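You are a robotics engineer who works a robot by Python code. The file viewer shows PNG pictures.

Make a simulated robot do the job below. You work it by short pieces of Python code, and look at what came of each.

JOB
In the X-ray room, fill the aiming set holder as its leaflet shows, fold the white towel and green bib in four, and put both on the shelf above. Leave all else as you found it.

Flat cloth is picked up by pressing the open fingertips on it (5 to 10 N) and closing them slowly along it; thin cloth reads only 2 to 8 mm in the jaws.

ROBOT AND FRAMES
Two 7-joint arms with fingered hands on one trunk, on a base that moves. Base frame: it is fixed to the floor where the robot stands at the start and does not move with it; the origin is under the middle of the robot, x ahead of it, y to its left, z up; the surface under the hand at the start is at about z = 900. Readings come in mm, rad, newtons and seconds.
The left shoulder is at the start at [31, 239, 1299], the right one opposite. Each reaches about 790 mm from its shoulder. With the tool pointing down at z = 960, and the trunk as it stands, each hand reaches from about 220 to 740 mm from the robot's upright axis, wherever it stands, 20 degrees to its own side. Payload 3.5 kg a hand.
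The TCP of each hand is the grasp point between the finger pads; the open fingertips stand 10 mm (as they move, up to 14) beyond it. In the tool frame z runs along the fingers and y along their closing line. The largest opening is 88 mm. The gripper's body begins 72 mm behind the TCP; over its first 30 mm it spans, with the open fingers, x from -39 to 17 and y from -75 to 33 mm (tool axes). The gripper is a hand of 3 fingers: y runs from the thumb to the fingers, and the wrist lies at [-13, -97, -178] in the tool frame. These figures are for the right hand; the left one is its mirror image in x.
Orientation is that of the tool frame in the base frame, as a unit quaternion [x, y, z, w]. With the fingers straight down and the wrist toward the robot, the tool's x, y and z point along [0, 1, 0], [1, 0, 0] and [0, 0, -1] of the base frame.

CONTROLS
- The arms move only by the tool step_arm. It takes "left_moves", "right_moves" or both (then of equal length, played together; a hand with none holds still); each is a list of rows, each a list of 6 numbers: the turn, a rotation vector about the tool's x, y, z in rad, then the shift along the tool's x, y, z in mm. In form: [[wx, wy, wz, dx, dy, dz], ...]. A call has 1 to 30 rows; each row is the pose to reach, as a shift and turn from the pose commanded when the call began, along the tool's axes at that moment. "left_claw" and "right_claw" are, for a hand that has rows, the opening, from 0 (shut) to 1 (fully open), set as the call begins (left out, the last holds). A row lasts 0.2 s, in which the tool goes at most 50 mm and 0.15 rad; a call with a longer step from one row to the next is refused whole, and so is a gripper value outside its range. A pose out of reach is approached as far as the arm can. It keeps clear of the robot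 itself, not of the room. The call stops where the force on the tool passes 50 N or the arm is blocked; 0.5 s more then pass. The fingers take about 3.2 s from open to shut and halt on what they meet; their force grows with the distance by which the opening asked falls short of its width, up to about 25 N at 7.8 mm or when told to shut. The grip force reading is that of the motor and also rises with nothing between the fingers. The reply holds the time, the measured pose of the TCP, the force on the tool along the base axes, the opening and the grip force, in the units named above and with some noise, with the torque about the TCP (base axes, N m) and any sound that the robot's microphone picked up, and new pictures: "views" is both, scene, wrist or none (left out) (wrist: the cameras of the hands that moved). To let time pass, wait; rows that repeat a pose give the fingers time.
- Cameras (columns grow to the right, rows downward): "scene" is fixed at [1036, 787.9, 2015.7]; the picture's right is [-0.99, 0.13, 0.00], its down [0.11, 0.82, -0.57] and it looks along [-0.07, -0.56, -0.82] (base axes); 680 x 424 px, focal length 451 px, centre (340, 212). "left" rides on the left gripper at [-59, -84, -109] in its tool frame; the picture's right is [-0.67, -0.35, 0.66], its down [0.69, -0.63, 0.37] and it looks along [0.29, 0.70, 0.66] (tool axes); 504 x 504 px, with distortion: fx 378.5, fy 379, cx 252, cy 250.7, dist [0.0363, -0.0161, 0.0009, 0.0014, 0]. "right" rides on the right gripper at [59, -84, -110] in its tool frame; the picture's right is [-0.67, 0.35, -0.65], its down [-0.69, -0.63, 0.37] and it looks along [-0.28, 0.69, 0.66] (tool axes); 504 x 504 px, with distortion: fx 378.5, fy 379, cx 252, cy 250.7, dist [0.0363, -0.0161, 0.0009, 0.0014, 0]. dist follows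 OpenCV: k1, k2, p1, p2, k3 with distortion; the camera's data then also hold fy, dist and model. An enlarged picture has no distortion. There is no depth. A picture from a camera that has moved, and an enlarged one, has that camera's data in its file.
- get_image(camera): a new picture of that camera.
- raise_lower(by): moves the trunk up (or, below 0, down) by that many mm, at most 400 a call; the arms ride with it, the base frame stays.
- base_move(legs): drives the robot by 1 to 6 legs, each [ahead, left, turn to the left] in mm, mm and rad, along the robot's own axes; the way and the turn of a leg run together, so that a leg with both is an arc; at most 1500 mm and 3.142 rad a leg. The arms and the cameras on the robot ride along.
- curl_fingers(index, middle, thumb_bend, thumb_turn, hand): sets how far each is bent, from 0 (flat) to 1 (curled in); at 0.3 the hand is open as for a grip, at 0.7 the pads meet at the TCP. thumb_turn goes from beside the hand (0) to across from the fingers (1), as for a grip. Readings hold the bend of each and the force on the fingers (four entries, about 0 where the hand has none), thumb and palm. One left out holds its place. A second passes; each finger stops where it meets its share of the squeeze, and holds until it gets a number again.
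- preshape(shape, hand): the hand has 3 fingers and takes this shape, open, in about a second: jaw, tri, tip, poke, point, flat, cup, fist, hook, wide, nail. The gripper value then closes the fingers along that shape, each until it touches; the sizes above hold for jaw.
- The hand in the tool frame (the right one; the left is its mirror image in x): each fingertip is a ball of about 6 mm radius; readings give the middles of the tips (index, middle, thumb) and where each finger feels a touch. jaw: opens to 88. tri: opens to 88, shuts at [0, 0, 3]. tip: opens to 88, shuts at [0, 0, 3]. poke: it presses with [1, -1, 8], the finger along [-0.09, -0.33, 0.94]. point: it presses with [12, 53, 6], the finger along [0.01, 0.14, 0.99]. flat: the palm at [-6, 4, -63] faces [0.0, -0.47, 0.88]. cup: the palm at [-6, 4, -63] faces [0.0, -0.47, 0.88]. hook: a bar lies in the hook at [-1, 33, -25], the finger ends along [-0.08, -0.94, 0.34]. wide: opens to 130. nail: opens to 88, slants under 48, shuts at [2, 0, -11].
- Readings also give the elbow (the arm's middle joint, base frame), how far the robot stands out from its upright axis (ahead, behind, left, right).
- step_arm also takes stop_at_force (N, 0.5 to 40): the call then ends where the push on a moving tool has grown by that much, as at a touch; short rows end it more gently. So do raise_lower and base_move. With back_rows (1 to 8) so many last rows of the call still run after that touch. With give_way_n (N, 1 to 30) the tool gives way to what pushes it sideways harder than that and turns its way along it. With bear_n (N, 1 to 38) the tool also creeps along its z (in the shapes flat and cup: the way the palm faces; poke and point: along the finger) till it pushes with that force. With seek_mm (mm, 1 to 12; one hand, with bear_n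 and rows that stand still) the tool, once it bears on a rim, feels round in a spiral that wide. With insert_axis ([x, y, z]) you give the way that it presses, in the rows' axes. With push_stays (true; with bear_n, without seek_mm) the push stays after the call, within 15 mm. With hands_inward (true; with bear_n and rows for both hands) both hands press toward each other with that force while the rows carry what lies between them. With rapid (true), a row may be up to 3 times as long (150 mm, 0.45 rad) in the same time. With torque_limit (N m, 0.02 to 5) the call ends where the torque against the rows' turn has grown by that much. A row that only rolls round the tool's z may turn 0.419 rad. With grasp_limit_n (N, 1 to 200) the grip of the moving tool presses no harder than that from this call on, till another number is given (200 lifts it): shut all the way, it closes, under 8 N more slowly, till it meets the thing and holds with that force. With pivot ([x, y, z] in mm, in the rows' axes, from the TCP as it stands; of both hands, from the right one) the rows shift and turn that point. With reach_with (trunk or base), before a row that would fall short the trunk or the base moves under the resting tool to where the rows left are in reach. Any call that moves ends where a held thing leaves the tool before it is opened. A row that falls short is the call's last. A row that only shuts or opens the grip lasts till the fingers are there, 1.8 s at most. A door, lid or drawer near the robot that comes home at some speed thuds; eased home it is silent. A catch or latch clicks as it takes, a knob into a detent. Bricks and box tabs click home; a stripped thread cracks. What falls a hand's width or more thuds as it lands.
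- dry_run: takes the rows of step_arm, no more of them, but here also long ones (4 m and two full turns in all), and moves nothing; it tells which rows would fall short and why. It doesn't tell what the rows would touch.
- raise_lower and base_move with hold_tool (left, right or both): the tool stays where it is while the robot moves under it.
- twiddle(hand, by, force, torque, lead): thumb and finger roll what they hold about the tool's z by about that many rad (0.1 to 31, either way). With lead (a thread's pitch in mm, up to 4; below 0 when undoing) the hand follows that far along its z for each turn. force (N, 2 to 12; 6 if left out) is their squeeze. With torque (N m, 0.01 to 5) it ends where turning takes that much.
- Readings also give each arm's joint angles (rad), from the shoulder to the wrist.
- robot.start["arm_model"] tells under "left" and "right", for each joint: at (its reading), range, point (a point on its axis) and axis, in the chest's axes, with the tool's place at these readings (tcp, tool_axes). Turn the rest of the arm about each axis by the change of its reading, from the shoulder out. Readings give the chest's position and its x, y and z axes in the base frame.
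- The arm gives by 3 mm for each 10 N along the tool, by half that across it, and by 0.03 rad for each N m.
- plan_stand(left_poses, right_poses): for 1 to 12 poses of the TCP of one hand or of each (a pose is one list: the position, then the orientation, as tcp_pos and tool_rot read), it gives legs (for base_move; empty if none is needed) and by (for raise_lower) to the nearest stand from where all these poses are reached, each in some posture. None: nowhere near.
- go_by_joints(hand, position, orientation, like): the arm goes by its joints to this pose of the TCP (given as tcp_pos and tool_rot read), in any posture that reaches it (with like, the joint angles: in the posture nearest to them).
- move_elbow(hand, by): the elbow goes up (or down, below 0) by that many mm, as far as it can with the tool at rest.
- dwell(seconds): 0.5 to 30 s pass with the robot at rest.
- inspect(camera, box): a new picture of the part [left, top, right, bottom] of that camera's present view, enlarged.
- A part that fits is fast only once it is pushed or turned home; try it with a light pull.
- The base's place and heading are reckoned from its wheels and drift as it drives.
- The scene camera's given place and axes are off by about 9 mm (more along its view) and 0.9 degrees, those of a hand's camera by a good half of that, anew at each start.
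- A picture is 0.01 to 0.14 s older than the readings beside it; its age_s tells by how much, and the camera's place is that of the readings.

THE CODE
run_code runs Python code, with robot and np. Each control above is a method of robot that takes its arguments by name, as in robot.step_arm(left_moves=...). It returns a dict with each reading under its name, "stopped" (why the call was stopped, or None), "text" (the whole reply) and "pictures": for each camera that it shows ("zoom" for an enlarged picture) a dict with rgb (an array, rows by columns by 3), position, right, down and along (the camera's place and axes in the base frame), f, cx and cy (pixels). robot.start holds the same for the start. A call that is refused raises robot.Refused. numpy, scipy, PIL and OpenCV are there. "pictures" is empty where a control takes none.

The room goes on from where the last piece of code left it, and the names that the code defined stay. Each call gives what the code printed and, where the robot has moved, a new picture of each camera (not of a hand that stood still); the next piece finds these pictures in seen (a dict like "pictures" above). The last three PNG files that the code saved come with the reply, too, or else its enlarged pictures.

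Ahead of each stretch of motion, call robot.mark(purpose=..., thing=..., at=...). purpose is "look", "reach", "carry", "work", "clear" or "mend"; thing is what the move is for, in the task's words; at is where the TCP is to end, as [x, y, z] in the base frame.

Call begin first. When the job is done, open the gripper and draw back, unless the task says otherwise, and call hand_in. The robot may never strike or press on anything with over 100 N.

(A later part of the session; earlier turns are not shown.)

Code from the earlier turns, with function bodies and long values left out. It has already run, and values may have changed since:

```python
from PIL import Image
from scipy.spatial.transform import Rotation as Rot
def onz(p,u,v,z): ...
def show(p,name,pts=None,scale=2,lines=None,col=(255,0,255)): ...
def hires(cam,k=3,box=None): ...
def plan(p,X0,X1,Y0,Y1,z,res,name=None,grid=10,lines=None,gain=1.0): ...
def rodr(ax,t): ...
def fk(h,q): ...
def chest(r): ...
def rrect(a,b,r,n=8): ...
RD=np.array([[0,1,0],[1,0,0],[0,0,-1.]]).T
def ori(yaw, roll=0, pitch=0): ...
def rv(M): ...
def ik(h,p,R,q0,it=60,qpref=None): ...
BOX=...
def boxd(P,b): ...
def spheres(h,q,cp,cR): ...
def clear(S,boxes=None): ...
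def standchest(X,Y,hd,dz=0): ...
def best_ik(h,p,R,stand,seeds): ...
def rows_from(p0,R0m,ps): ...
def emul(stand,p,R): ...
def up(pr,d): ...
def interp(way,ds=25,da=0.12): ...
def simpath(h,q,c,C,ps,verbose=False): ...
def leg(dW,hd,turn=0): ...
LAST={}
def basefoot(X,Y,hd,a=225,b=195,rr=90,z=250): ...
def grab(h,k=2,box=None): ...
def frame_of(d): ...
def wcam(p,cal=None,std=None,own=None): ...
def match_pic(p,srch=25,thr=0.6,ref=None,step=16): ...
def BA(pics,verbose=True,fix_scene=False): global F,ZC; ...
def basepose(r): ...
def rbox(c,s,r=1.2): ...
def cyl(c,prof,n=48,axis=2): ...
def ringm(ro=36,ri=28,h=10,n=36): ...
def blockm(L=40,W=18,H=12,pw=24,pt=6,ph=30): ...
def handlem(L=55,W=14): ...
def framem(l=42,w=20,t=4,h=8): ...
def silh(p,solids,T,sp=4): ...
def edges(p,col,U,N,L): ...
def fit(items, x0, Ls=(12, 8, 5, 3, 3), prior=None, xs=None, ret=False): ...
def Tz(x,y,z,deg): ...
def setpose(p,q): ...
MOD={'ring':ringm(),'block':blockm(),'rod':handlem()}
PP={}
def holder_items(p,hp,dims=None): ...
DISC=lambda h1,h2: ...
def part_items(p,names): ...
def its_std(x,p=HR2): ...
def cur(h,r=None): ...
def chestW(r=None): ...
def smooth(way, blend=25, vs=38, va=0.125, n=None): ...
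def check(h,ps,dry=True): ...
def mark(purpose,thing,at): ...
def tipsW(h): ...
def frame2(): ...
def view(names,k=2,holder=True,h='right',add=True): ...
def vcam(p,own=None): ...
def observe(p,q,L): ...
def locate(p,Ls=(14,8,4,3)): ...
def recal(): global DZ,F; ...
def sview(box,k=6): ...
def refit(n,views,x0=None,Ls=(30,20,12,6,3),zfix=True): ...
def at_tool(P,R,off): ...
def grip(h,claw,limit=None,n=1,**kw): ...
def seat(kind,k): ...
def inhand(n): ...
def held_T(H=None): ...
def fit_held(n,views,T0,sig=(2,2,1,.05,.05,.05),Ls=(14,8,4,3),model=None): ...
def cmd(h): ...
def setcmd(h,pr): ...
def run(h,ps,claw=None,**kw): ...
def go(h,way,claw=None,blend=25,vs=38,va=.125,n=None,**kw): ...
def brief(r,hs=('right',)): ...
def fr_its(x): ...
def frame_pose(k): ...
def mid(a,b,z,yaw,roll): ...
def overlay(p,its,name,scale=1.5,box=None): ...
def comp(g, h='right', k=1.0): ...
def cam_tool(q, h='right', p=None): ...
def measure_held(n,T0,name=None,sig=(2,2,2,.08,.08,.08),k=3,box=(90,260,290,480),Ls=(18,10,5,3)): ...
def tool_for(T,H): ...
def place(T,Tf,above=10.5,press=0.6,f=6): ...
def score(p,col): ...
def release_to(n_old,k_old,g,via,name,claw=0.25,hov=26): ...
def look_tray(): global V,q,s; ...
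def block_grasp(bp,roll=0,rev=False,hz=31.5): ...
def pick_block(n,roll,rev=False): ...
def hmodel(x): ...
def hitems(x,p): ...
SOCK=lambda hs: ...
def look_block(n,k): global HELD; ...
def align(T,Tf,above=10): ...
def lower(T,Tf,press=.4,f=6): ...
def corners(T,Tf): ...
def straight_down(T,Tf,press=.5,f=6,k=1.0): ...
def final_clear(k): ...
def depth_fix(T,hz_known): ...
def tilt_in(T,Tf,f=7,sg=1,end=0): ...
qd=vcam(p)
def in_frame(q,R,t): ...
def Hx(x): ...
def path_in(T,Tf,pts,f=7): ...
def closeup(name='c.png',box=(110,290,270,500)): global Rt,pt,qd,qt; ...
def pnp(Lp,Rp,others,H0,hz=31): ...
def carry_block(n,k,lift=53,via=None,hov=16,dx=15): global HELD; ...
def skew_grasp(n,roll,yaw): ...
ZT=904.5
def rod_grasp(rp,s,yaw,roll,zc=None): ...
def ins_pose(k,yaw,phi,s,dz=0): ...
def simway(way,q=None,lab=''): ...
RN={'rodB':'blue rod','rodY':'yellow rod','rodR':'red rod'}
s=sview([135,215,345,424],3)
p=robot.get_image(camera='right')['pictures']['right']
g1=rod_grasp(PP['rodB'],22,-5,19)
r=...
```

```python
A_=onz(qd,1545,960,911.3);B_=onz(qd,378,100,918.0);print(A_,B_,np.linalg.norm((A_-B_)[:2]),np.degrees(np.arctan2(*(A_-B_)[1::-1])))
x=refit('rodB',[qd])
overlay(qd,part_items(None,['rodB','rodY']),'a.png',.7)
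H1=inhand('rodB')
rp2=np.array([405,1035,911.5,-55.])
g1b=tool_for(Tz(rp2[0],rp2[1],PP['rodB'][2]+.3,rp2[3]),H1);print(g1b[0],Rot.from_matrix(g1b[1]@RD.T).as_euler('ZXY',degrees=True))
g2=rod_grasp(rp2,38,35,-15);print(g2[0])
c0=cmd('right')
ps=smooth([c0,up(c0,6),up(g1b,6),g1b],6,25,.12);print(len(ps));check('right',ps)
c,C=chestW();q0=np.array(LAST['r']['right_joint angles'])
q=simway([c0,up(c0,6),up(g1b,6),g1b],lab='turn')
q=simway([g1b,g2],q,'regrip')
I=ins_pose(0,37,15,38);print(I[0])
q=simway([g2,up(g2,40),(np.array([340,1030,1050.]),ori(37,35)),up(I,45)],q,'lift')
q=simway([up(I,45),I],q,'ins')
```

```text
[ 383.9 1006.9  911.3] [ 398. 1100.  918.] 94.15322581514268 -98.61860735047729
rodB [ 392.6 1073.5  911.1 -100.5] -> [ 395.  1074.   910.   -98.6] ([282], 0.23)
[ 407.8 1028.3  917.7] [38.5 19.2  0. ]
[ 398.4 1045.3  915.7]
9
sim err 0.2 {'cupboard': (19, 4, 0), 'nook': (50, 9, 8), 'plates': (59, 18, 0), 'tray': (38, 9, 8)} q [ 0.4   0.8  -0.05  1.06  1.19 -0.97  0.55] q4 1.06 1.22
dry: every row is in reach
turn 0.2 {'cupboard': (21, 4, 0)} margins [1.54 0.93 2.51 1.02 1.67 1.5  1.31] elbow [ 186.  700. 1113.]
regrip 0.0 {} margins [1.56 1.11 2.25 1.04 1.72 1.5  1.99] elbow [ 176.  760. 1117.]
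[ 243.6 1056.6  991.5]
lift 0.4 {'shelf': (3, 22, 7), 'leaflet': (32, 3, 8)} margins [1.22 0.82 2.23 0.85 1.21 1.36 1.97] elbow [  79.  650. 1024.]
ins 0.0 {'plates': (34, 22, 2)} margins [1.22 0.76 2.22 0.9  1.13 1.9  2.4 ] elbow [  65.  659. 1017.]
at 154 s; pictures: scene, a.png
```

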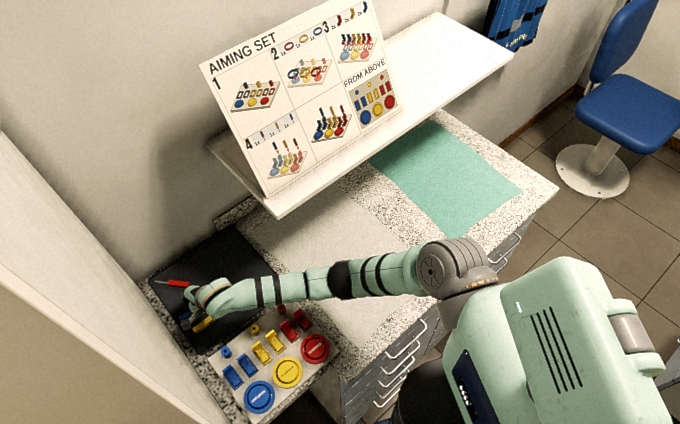

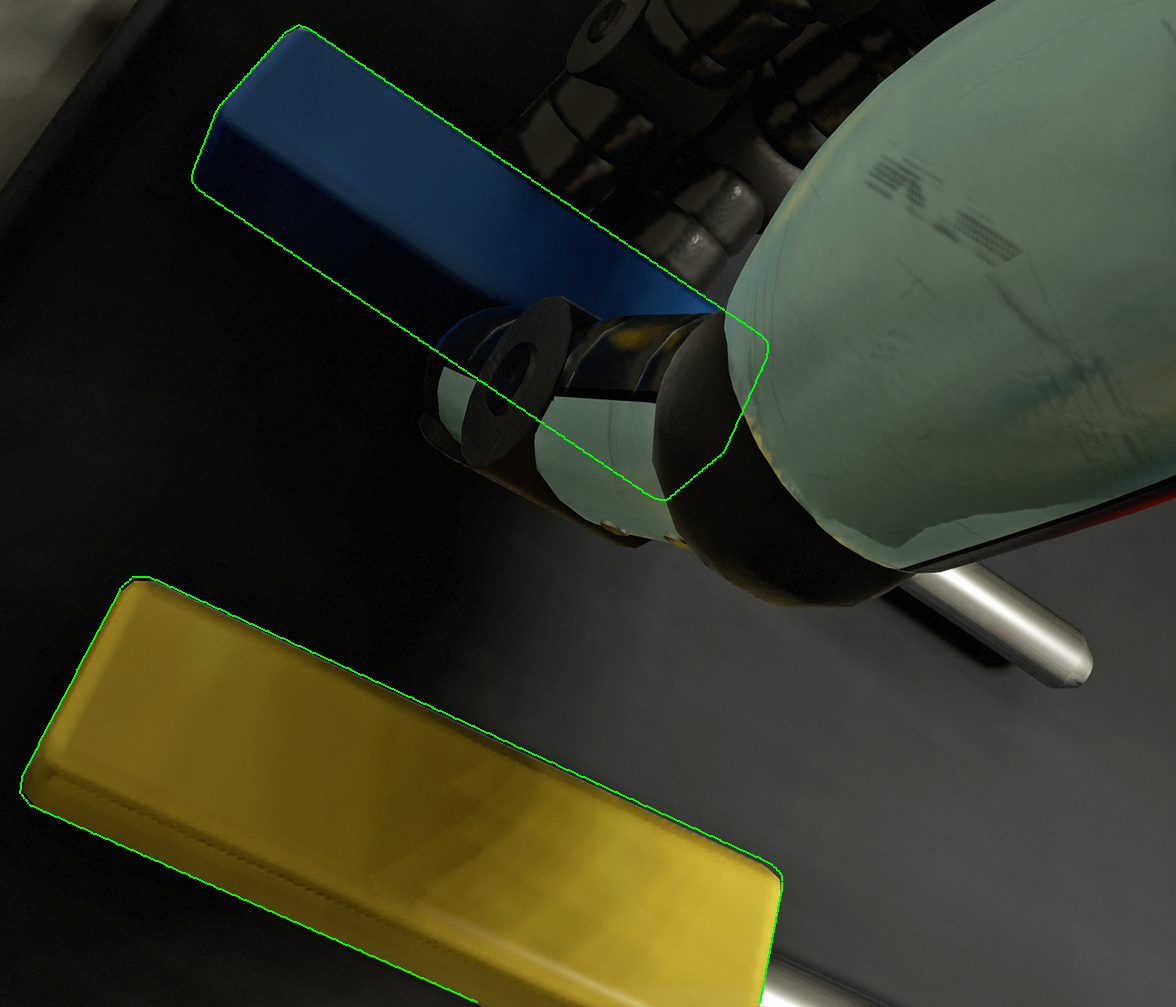

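```python
mark('carry',RN['rodB'],g1b[0])
g1b=up(g1b,0.2)
r=go('right',[up(c0,6),up(g1b,6),g1b],blend=6,vs=25,va=.12)
print(r['right_touch'])
closeup('c.png',(100,260,380,500))
x=refit('rodB',[qd],x0=[rp2[0],rp2[1],910.2,rp2[3]])
overlay(qd,part_items(None,['rodB','rodY']),'a.png',.7)
```

```text
right t 157.1 W [ 407.4 1027.7  917.7] F [ 2.3  0.3 -0.2] w 10.7 g 7.0 elb [ 185.  696. 1111.] ff [4.2, 2.9, 0.1, 0.0, 6.6, 0.0]
   err [-0.3 -0.6 -0.2] [-0.4 -0.2 -0. ] q [0.39, 0.8, -0.04, 1.09, 1.18, -0.99, 0.57]
[[5.4, 8.9, 2.9], [-9.8, 7.0, 4.6], [-0.1, -6.0, 2.2]]
rodB [ 395.  1074.   910.   -98.6] -> [ 404.8 1034.6  909.5  -53.8] ([315], 0.19)
at 157 s; pictures: scene, right, c.png, a.png
```

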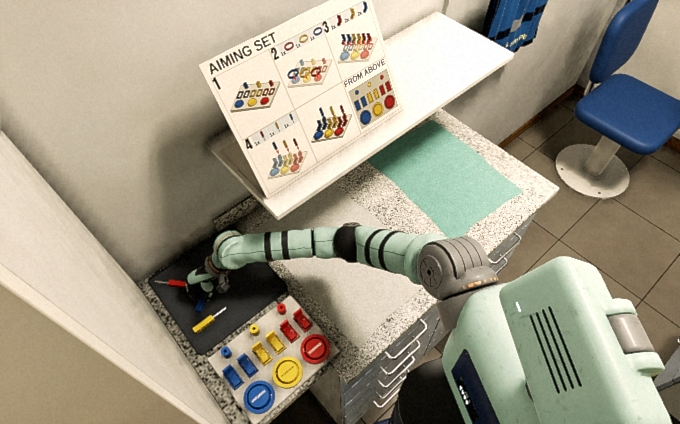

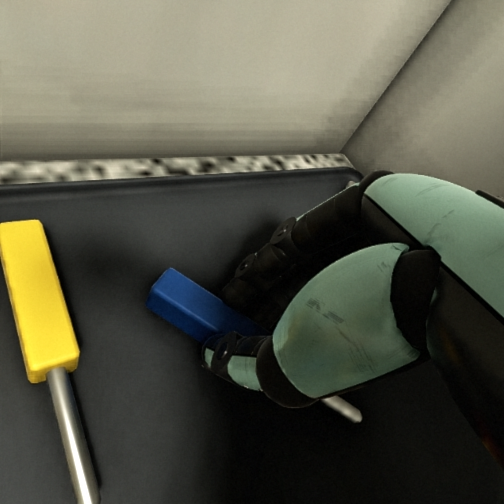

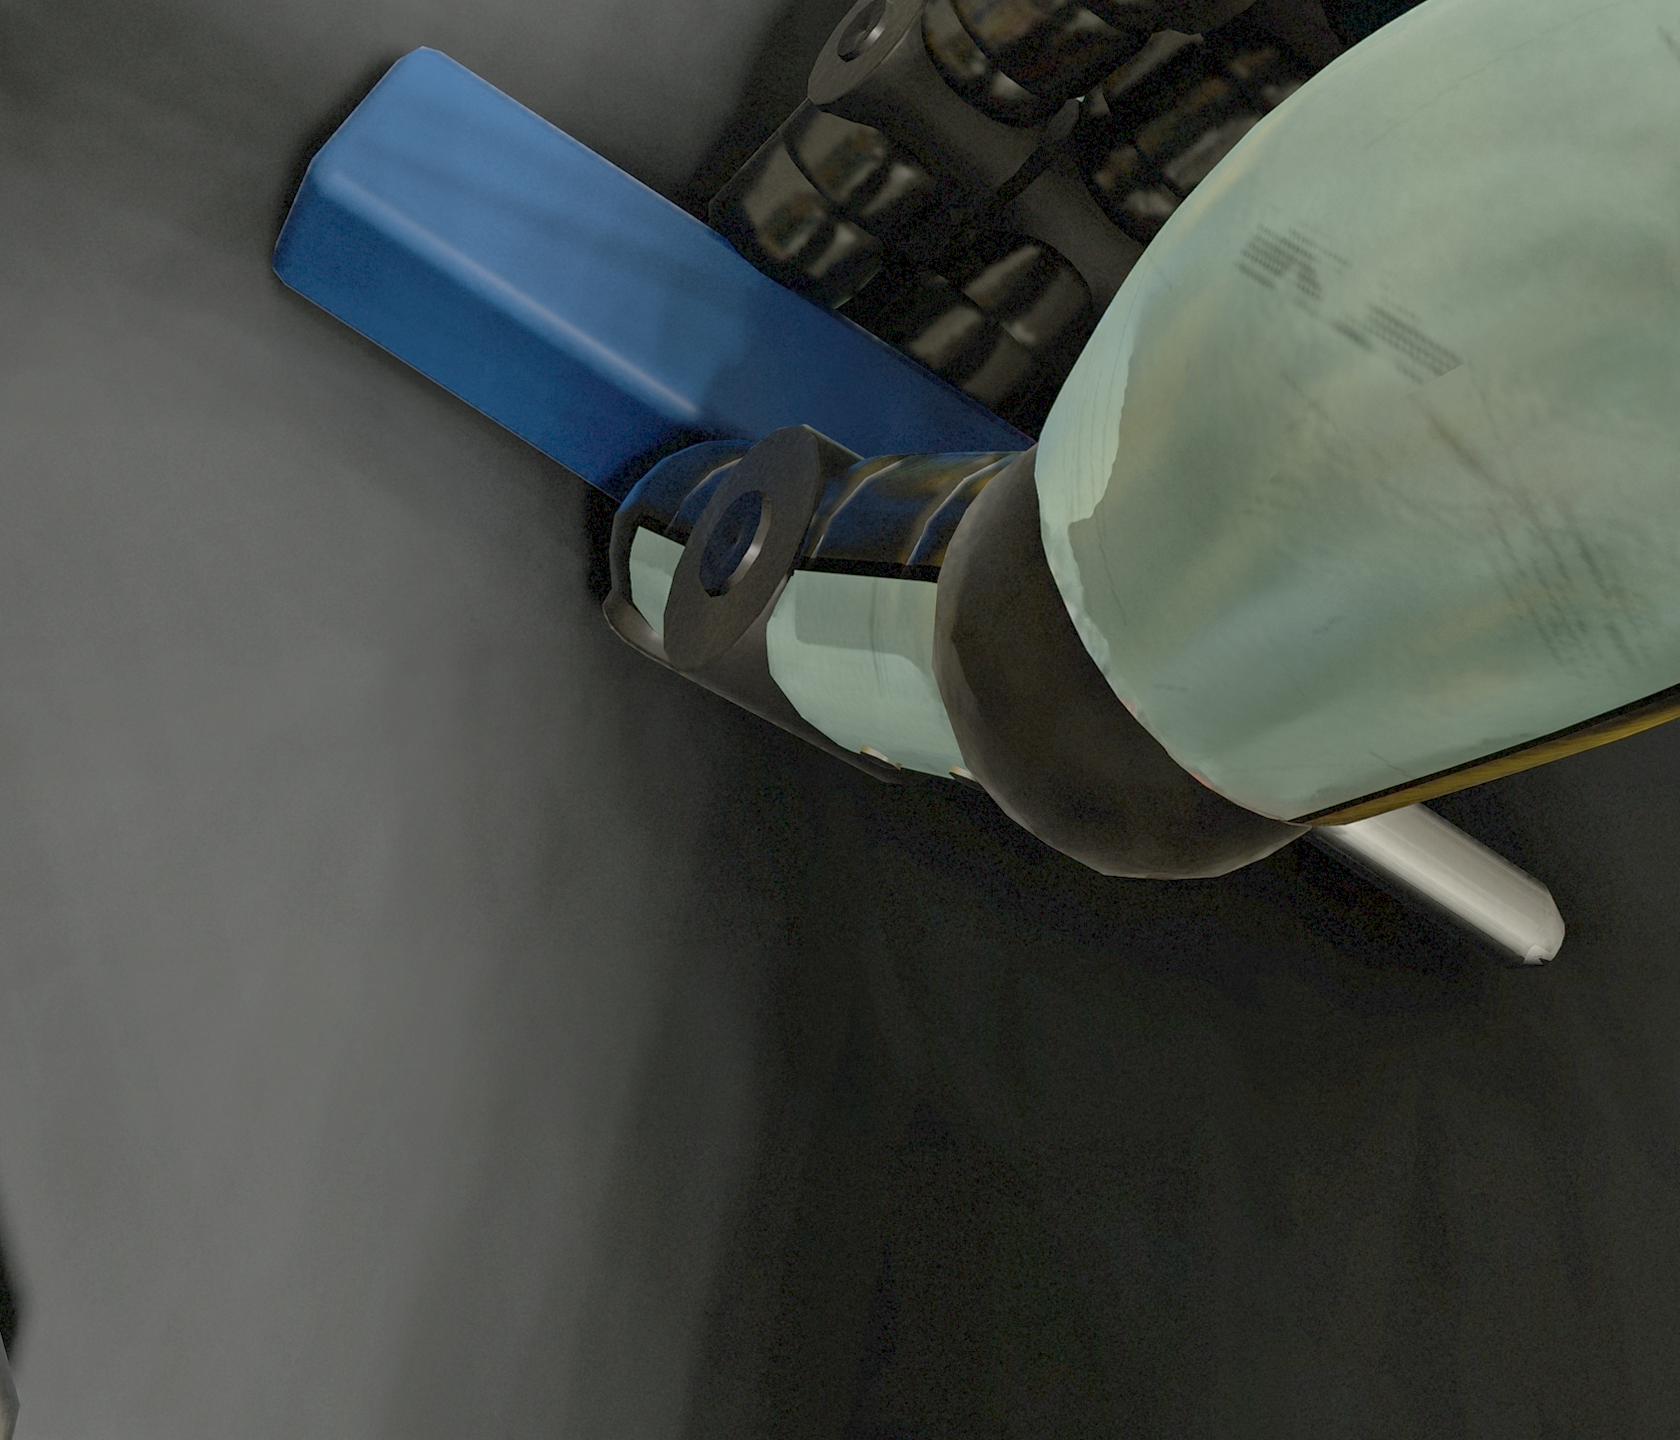

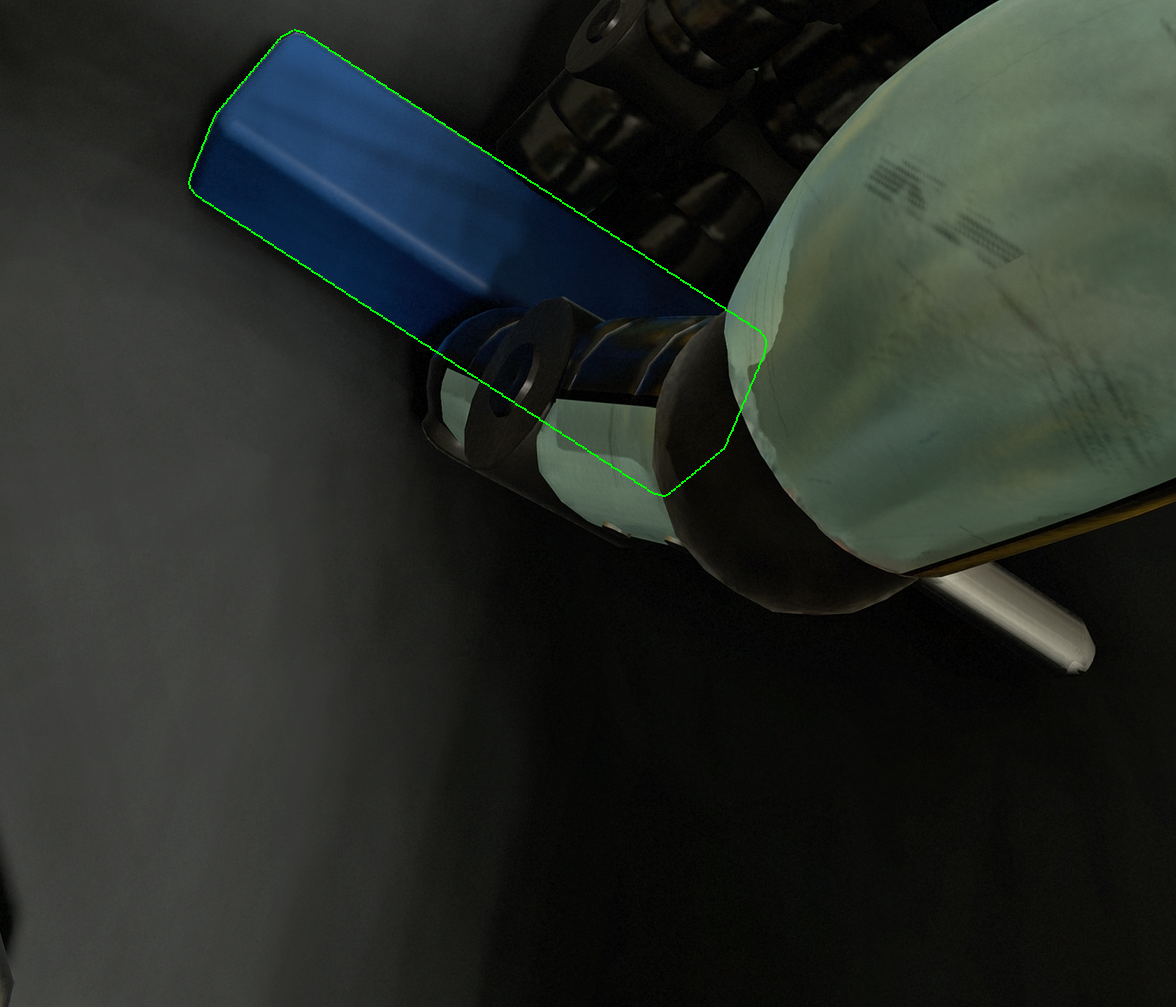

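```python
def rod_grasp(rp,s,yaw,roll,zc=None):
    d=np.array([np.cos(np.radians(rp[3])),np.sin(np.radians(rp[3])),0]);P=np.r_[rp[:2],0]+d*(27.5-s)
    R=ori(yaw,roll);tips_=np.array([[5.3,10,3.8],[-9.3,10,3.0],[0.2,-10,2.5]])@R.T
    P[2]=ZT+7.3-tips_[:,2].min();c_=R@[-1,-.5,3];P[:2]-=c_[:2];return P,R
PP['rodB'][:3]=[404.2,1034.0,911.2]
g2=rod_grasp(PP['rodB'],38,PP['rodB'][3]+90,-15);print(g2[0])
mark('reach',RN['rodB'],g2[0])
c0=cmd('right');mid=((c0[0]+g2[0])/2+[0,0,2],ori(37,2))
ps=[c0,c0]+smooth([c0,mid,comp(g2,k=.5)],5,25,.12)
check('right',ps)
r=run('right',ps,0.30)
print(tipsW('right'))
closeup('c.png',(100,260,380,500))
x=refit('rodB',[qd])
overlay(qd,part_items(None,['rodB','rodY']),'a.png',.7)
```

```text
[ 397.4 1044.2  916.8]
sim err 0.4 {'nook': (50, 9, 0), 'tray': (38, 9, 0), 'cupboard': (52, 4, 8), 'sockets': (57, 4, 8)} q [ 0.57  0.71 -0.3   1.12  0.61 -1.36  0.99] q4 1.06 1.16
dry: every row is in reach
right t 160.1 W [ 397.1 1044.4  916.5] F [ 1.1 -0.6  1.2] w 25.7 g 0.0 elb [ 175.  753. 1114.] ff [0.0, 0.1, 0.0, 0.0, 0.1, 0.1]
   err [-0.4 -0.1 -0.5] [-0.3 -0.1  0.1] q [0.56, 0.71, -0.29, 1.14, 0.61, -1.37, 0.99]
[[ 409.7 1059.3  912. ]
 [ 417.6 1047.4  915.6]
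 [ 381.8 1030.8  913.5]]
rodB [ 404.2 1034.   911.2  -53.8] -> [ 407.4 1032.5  908.6  -54.8] ([199], 0.22)
at 160 s; pictures: scene, right, c.png, a.png
```

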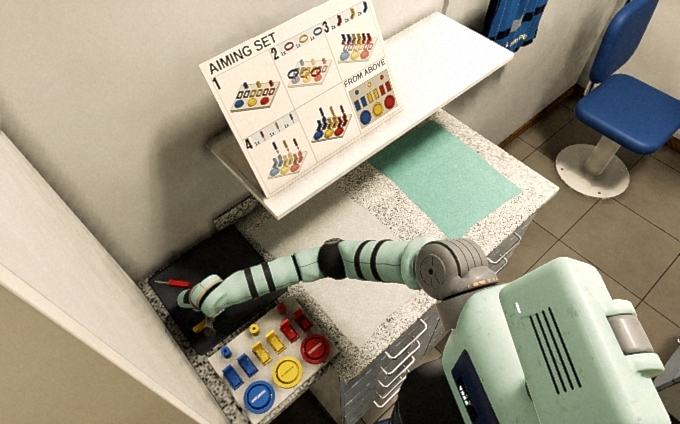

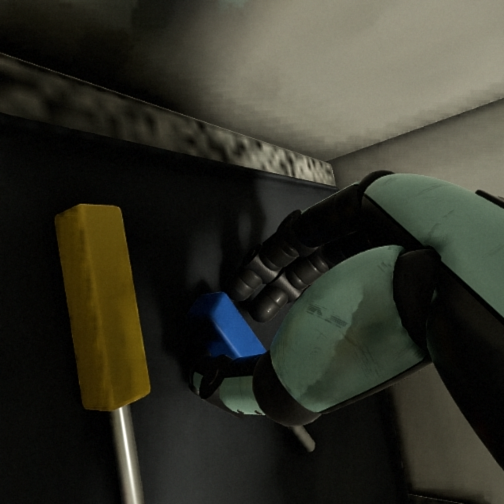

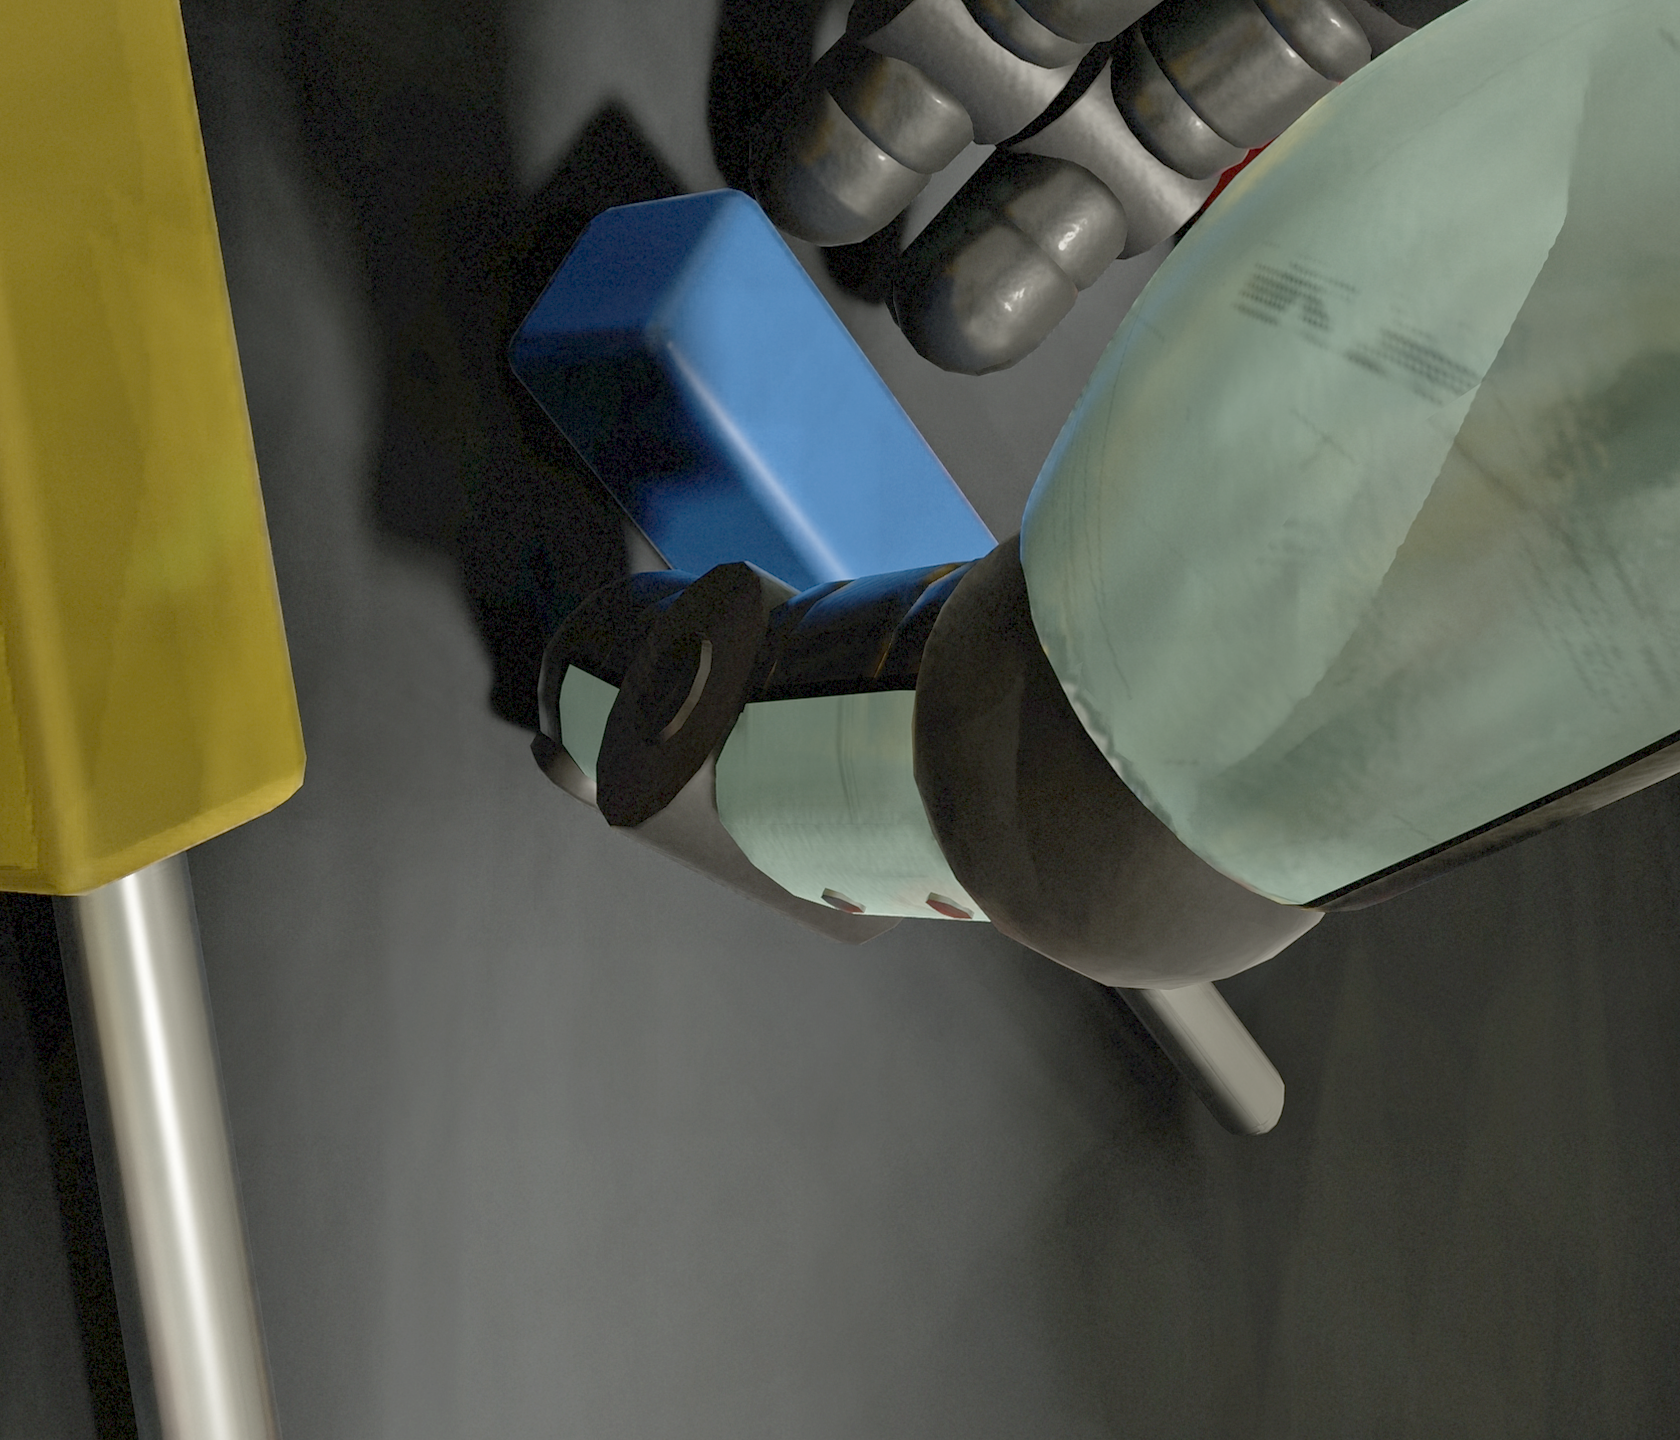

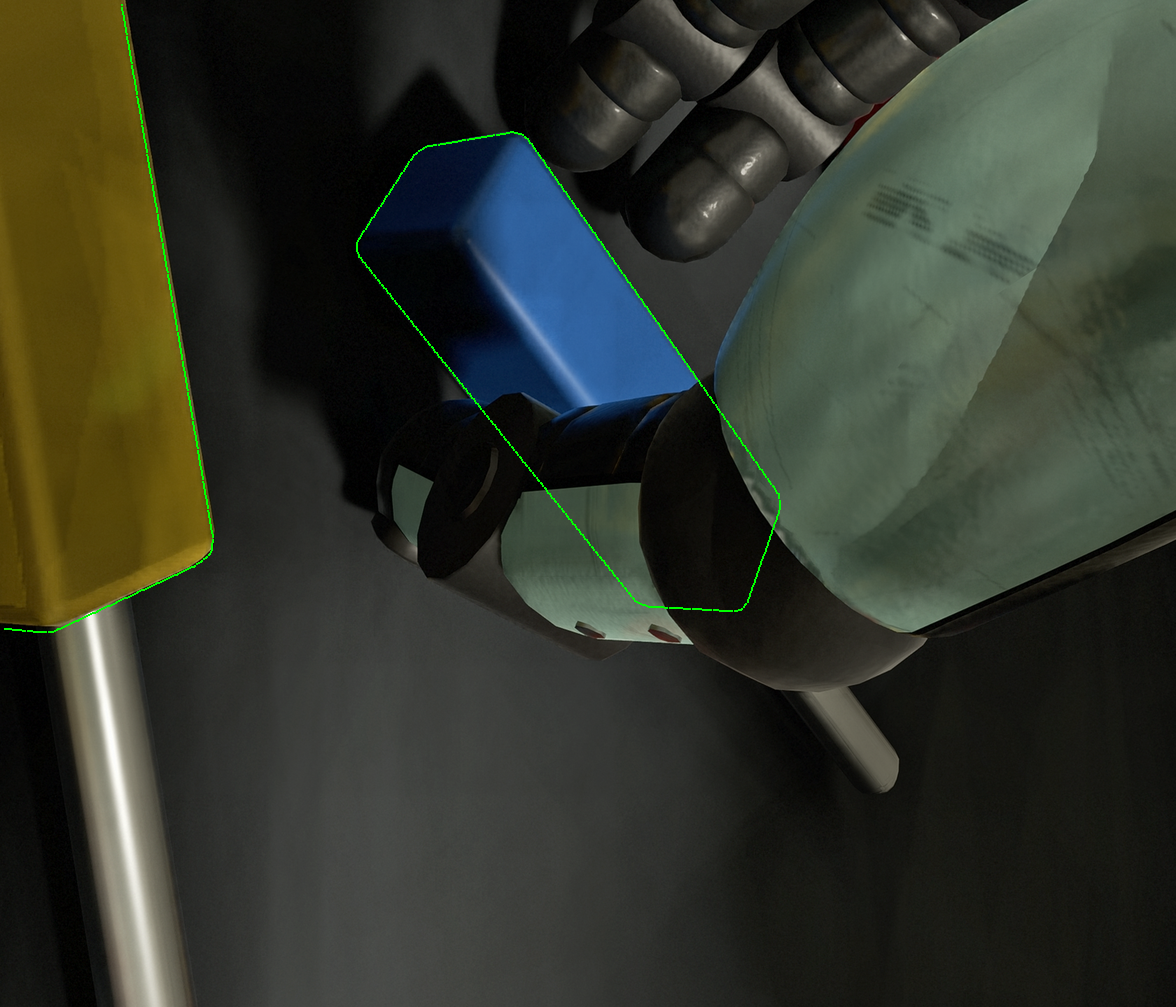

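```python
r=grip('right',0,14);print(r['right_touch']);print(tipsW('right'))
closeup('c.png',(150,270,350,480))
x=refit('rodB',[qd],x0=[405,1033.7,911,-54.5])
overlay(qd,part_items(None,['rodB']),'a.png',.7)
print(MOD['rod'])
```

```text
right t 161.6 W [ 397.3 1044.3  916.2] F [ 1.1 -0.6  1.2] w 9.9 g 14.0 elb [ 175.  753. 1114.] ff [9.0, 3.7, 0.0, 0.1, 12.6, 0.0]
   tips [[5.2, 10.0, 2.5], [-10.8, 10.0, 2.7], [-0.1, -11.3, 1.8]]
[[4.9, 7.1, 3.2], [-8.4, 7.6, 2.4], [0.2, -7.2, 1.8]]
[[ 402.7 1053.7  912.4]
 [ 411.9 1041.2  916.3]
 [ 388.5 1037.1  914.5]]
rodB [ 407.4 1032.5  908.6  -54.8] -> [ 406.2 1032.9  910.6  -55.5] ([198], 0.61)
[array([[-27.5,  -5.5,  -5.5],
       [-26. ,  -7. ,  -5.5],
       [-26. ,  -5.5,  -7. ],
       [-27.1,  -6.6,  -5.5],
       [-27.1,  -5.5,  -6.6],
       [-26. ,  -6.6,  -6.6],
       [-26.9,  -6.4,  -6.4],
       [-27.5,  -5.5,   5.5],
       [-26. ,  -7. ,   5.5],
       [-26. ,  -5.5,   7. ],
       [-27.1,  -6.6,   5.5],
       [-27.1,  -5.5,   6.6],
       [-26. ,  -6.6,   6.6],
       [-26.9,  -6.4,   6.4],
       [-27.5,   5.5,  -5.5],
       [-26. ,   7. ,  -5.5],
       [-26. ,   5.5,  -7. ],
       [-27.1,   6.6,  -5.5],
       [-27.1,   5.5,  -6.6],
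       [-26. ,   6.6,  -6.6],
       [-26.9,   6.4,  -6.4],
       [-27.5,   5.5,   5.5],
       [-26. ,   7. ,   5.5],
       [-26. ,   5.5,   7. ],
       [-27.1,   6.6,   5.5],
       [-27.1,   5.5,   6.6],
       [-26. ,   6.6,   6.6],
       [-26.9,   6.4,   6.4],
       [ 27.5,  -5.5,  -5.5],
       [ 26. ,  -7. ,  -5.5],
       [ 26. ,  -5.5,  -7. ],
       [ 27.1,  -6.6,  -5.5],
       [ 27.1,  -5.5,  -6.6],
       [ 26. ,  -6.6,  -6.6],
       [ 26.9,  -6.4,  -6.4],
       [ 27.5,  -5.5,   5.5],
       [ 26. ,  -7. ,   5.5],
       [ 26. ,  -5.5,   7. ],
       [ 27.1,  -6.6,   5.5],
       [ 27.1,  -5.5,   6.6],
       [ 26. ,  -6.6,   6.6],
       [ 26.9,  -6.4,   6.4],
       [ 27.5,   5.5,  -5.5],
       [ 26. ,   7. ,  -5.5],
       [ 26. ,   5.5,  -7. ],
       [ 27.1,   6.6,  -5.5],
       [ 27.1,   5.5,  -6.6],
       [ 26. ,   6.6,  -6.6],
       [ 26.9,   6.4,  -6.4],
       [ 27.5,   5.5,   5.5],
       [ 26. ,   7. ,   5.5],
       [ 26. ,   5.5,   7. ],
       [ 27.1,   6.6,   5.5],
       [ 27.1,   5.5,   6.6],
       [ 26. ,   6.6,   6.6],
       [ 26.9,   6.4,   6.4]])]
at 162 s; pictures: scene, right, c.png, a.png
```

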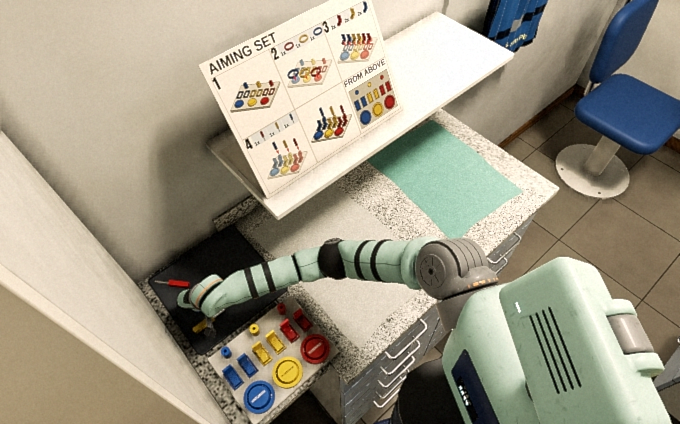

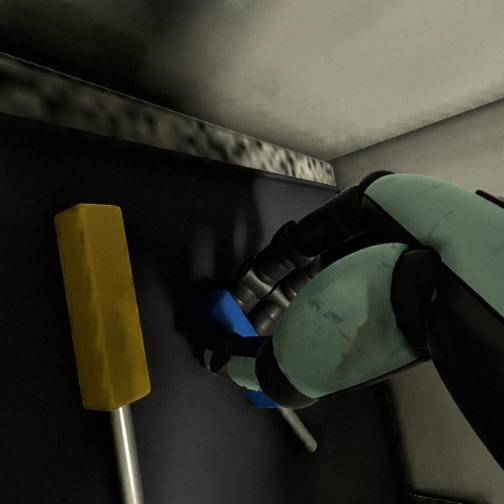

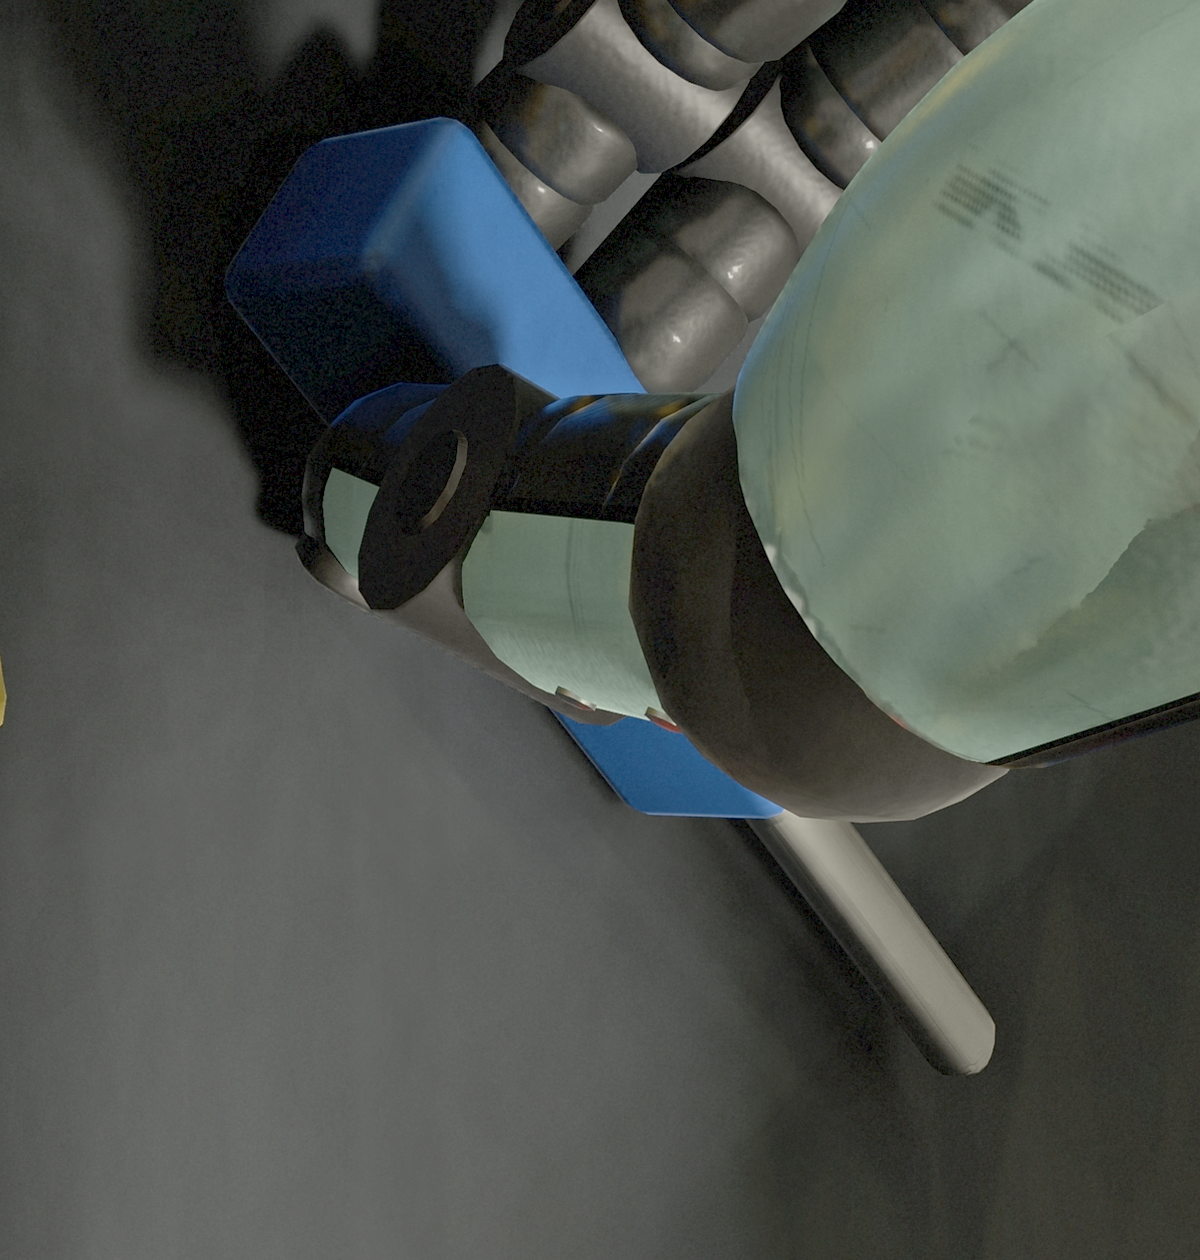

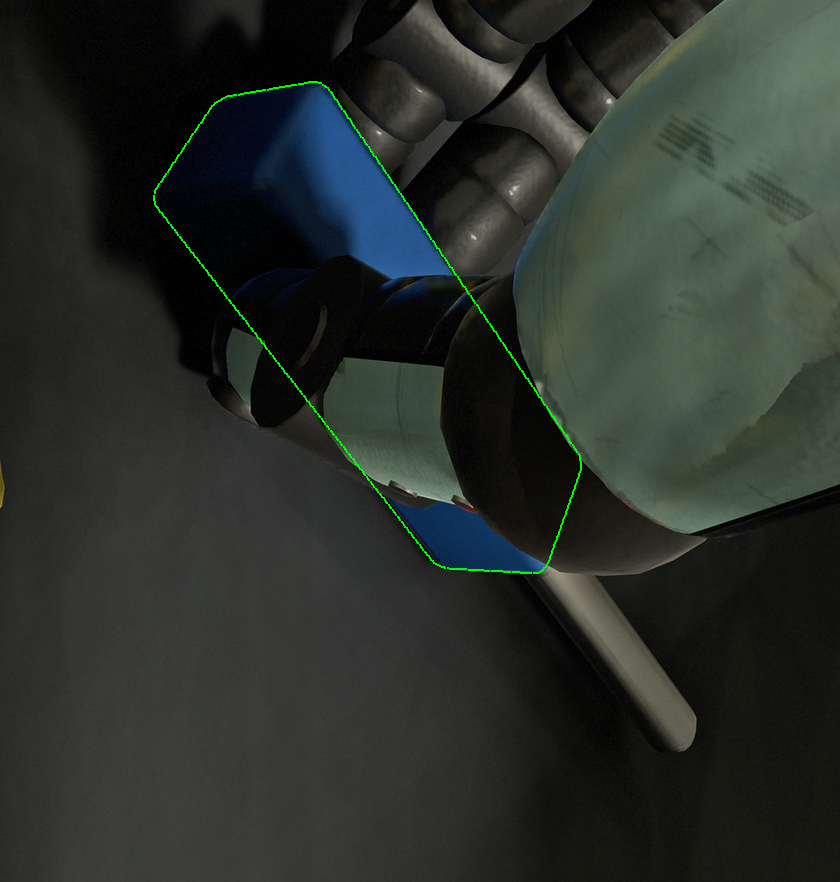

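```python
p=hires('scene',6,[230,60,410,190]);Image.fromarray(p['rgb']).save('a.png')
PP['rodB'][:]=[405.9,1033.1,911.0,-55.3]
HELD=inhand('rodB');print(HELD)
def rod_target(k,yaw,dz=0,H=None):
    # rod upright, pin down; its +y (finger side) faces yaw
    H=H or HELD
    ey=np.array([np.cos(np.radians(yaw)),np.sin(np.radians(yaw)),0]);ex=np.array([0,0,-1.]);Ro=np.stack([ex,ey,np.cross(ex,ey)],1)
    return tool_for((Ro,seat('sock',k)+[-.5,.4,-27.7+67.5+dz]),H)
c,C=chestW();q0=np.array(LAST['r']['right_joint angles']);c0=cmd('right')
for k in (0,1,2):
  for yaw in (0,15,37):
    I=rod_target(k,yaw);print(k,yaw,I[0],Rot.from_matrix(I[1]@RD.T).as_euler('ZXY',degrees=True))
    w1=(c0[0]+[-8,-3,28],ori(35,-5));w2=(np.array([325,(1035+I[0][1])/2,1005.]),ori((35+yaw)/2,52))
    q=simway([c0,w1,w2,up(I,38)],lab='   lift')
    q=simway([up(I,38),I],q,'   ins');print('    ',q.round(2))
```

```text
(array([[-1. , -0. , -0.3],
       [-0. ,  1. , -0. ],
       [ 0.3,  0. , -1. ]]), array([-12.3,   0.3,   8.6]))
0 0 [ 240.4 1053.7  993.4] [ 6.4 75.1 -6.5]
   lift 0.4 {} margins [1.11 0.41 2.29 0.54 1.95 1.47 1.56] elbow [-42. 670. 991.]
   ins 0.0 {'counter': (30, 18, 2), 'plates': (18, 0, 2)} margins [1.09 0.41 2.3  0.58 2.57 2.29 1.58] elbow [-44. 663. 991.]
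     [-0.1  0.   0.2  1.9  0.3 -0.5  1.4]
0 15 [ 241.7 1053.7  993.4] [21.4 75.1 -6.5]
   lift 0.4 {} margins [1.1  0.67 2.3  0.63 1.76 1.48 1.86] elbow [  24.  635. 1004.]
   ins 0.0 {'plates': (16, 3, 2), 'sockets': (33, 0, 2)} margins [1.08 0.67 2.33 0.66 1.94 2.3  1.91] elbow [  27.  625. 1006.]
     [-0.1  0.3  0.2  1.8  0.9 -0.5  1. ]
0 37 [ 243.6 1054.3  993.4] [43.4 75.1 -6.5]
   lift 0.4 {} margins [1.19 0.87 2.29 0.87 1.14 1.48 2.  ] elbow [  88.  637. 1029.]
   ins 0.0 {} margins [1.2  0.81 2.28 0.91 1.07 1.99 2.48] elbow [  75.  646. 1021.]
     [ 0.1  0.4  0.3  1.5  1.8 -0.9  0.4]
1 0 [240.5 969.7 993.4] [ 6.4 75.1 -6.5]
   lift 0.4 {} margins [0.89 0.47 2.23 0.38 1.9  1.47 1.65] elbow [-56. 597. 999.]
   ins 0.0 {'plates': (18, 0, 2)} margins [0.86 0.48 2.25 0.42 2.32 2.32 1.7 ] elbow [ -57.  589. 1001.]
     [-0.3  0.1  0.3  2.   0.5 -0.4  1.3]
1 15 [241.9 969.7 993.4] [21.4 75.1 -6.5]
   lift 0.4 {} margins [0.87 0.73 2.23 0.49 1.66 1.47 1.93] elbow [   9.  559. 1018.]
   ins 0.0 {'plates': (22, 0, 2)} margins [0.85 0.74 2.26 0.53 1.64 2.33 2.07] elbow [  13.  551. 1022.]
     [-0.3  0.4  0.2  1.9  1.2 -0.4  0.8]
1 37 [243.8 970.3 993.4] [43.4 75.1 -6.5]
   lift 0.4 {} margins [0.98 0.9  2.17 0.75 0.95 1.48 2.  ] elbow [  68.  570. 1035.]
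   ins 0.0 {} margins [0.98 0.84 2.17 0.78 0.9  1.89 2.53] elbow [  55.  583. 1025.]
     [-0.1  0.4  0.4  1.7  2.  -1.   0.4]
2 0 [240.7 885.7 993.4] [ 6.4 75.1 -6.5]
   lift 0.4 {'shelf': (33, 3, 7)} margins [0.65 0.56 2.15 0.3  1.81 1.47 1.77] elbow [ -70.  522. 1026.]
   ins 0.0 {} margins [0.63 0.57 2.18 0.34 2.   2.42 1.88] elbow [ -65.  513. 1031.]
     [-0.5  0.2  0.3  2.1  0.9 -0.3  1.1]
2 15 [242.  885.7 993.4] [21.4 75.1 -6.5]
   lift 0.4 {'shelf': (31, 3, 7)} margins [0.64 0.78 2.13 0.43 1.33 1.47 1.93] elbow [ -14.  493. 1047.]
   ins 0.0 {} margins [0.65 0.73 2.14 0.47 1.17 2.32 2.4 ] elbow [ -24.  504. 1039.]
     [-0.5  0.3  0.4  2.   1.7 -0.5  0.4]
2 37 [243.9 886.3 993.4] [43.4 75.1 -6.5]
   lift 0.4 {'shelf': (28, 3, 7)} margins [0.78 0.91 2.04 0.69 0.72 1.47 2.  ] elbow [  42.  515. 1050.]
   ins 0.0 {} margins [0.79 0.85 2.04 0.73 0.69 1.77 2.63] elbow [  33.  529. 1039.]
     [-0.3  0.5  0.5  1.7  2.2 -1.1  0.3]
at 162 s; pictures: a.png
```

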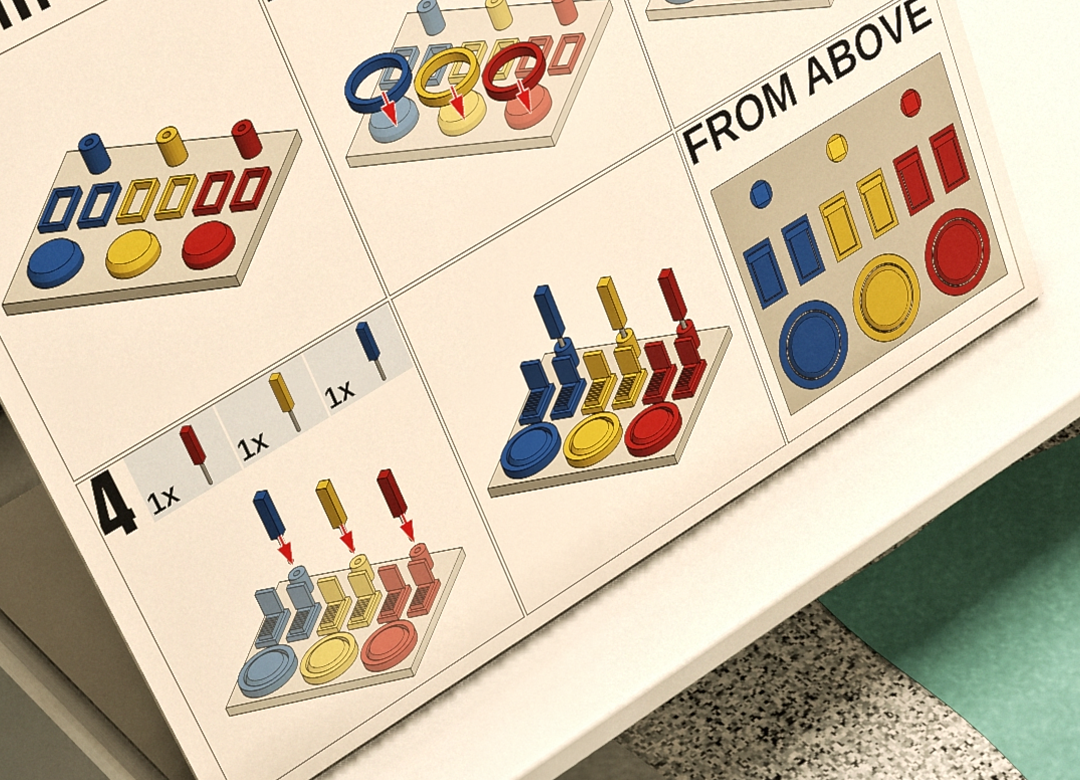

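```python
I=rod_target(0,0);hv=up(I,36)
w1=(c0[0]+[-8,-3,28],ori(33,-5));w2=(np.array([325,1045,1008.]),ori(17,52))
ps=smooth([c0,w1,w2,hv],25,34,.12);print(len(ps));m=check('right',ps)
tip=lambda pr:pr[0]+pr[1]@(HELD[1]+HELD[0]@[67.5,0,0])
print(np.array([tip(p_) for p_ in ps]).round())
if m>15:
    mark('carry',RN['rodB'],I[0])
    r=run('right',ps);print(r['right_touch'])
    closeup('c.png',(150,270,370,500))
```

```text
16
sim err 0.3 {'cupboard': (54, 4, 0), 'nook': (57, 9, 0), 'tray': (45, 9, 0), 'shelf': (57, 21, 5), 'counter': (41, 17, 15), 'plates': (54, 0, 15)} q [-0.04  0.01  0.27  1.97  0.3  -0.62  1.44] q4 1.15 1.97
dry: every row is in reach
[[ 442.  977.  915.]
 [ 433.  975.  923.]
 [ 423.  975.  924.]
 [ 413.  978.  923.]
 [ 402.  981.  922.]
 [ 391.  985.  922.]
 [ 379.  990.  922.]
 [ 368.  996.  923.]
 [ 356. 1003.  925.]
 [ 343. 1010.  927.]
 [ 328. 1018.  930.]
 [ 310. 1027.  934.]
 [ 289. 1036.  937.]
 [ 268. 1046.  941.]
 [ 248. 1056.  946.]
 [ 241. 1059.  948.]]
right t 165.3 W [ 239.6 1054.4 1028.9] F [ 3.4  1.1 -2.7] w 9.5 g 13.7 elb [-29. 657. 993.] ff [8.4, 4.2, 0.1, 0.0, 12.6, 0.0]
   err [-0.8  0.7 -0.5] [-0.5 -0.  -0.2] q [-0.06, 0.08, 0.22, 1.98, 0.22, -0.62, 1.58]
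[[4.9, 7.2, 2.7], [-8.8, 6.8, 3.2], [-0.6, -7.9, 1.4]]
at 165 s; pictures: scene, right, c.png
```

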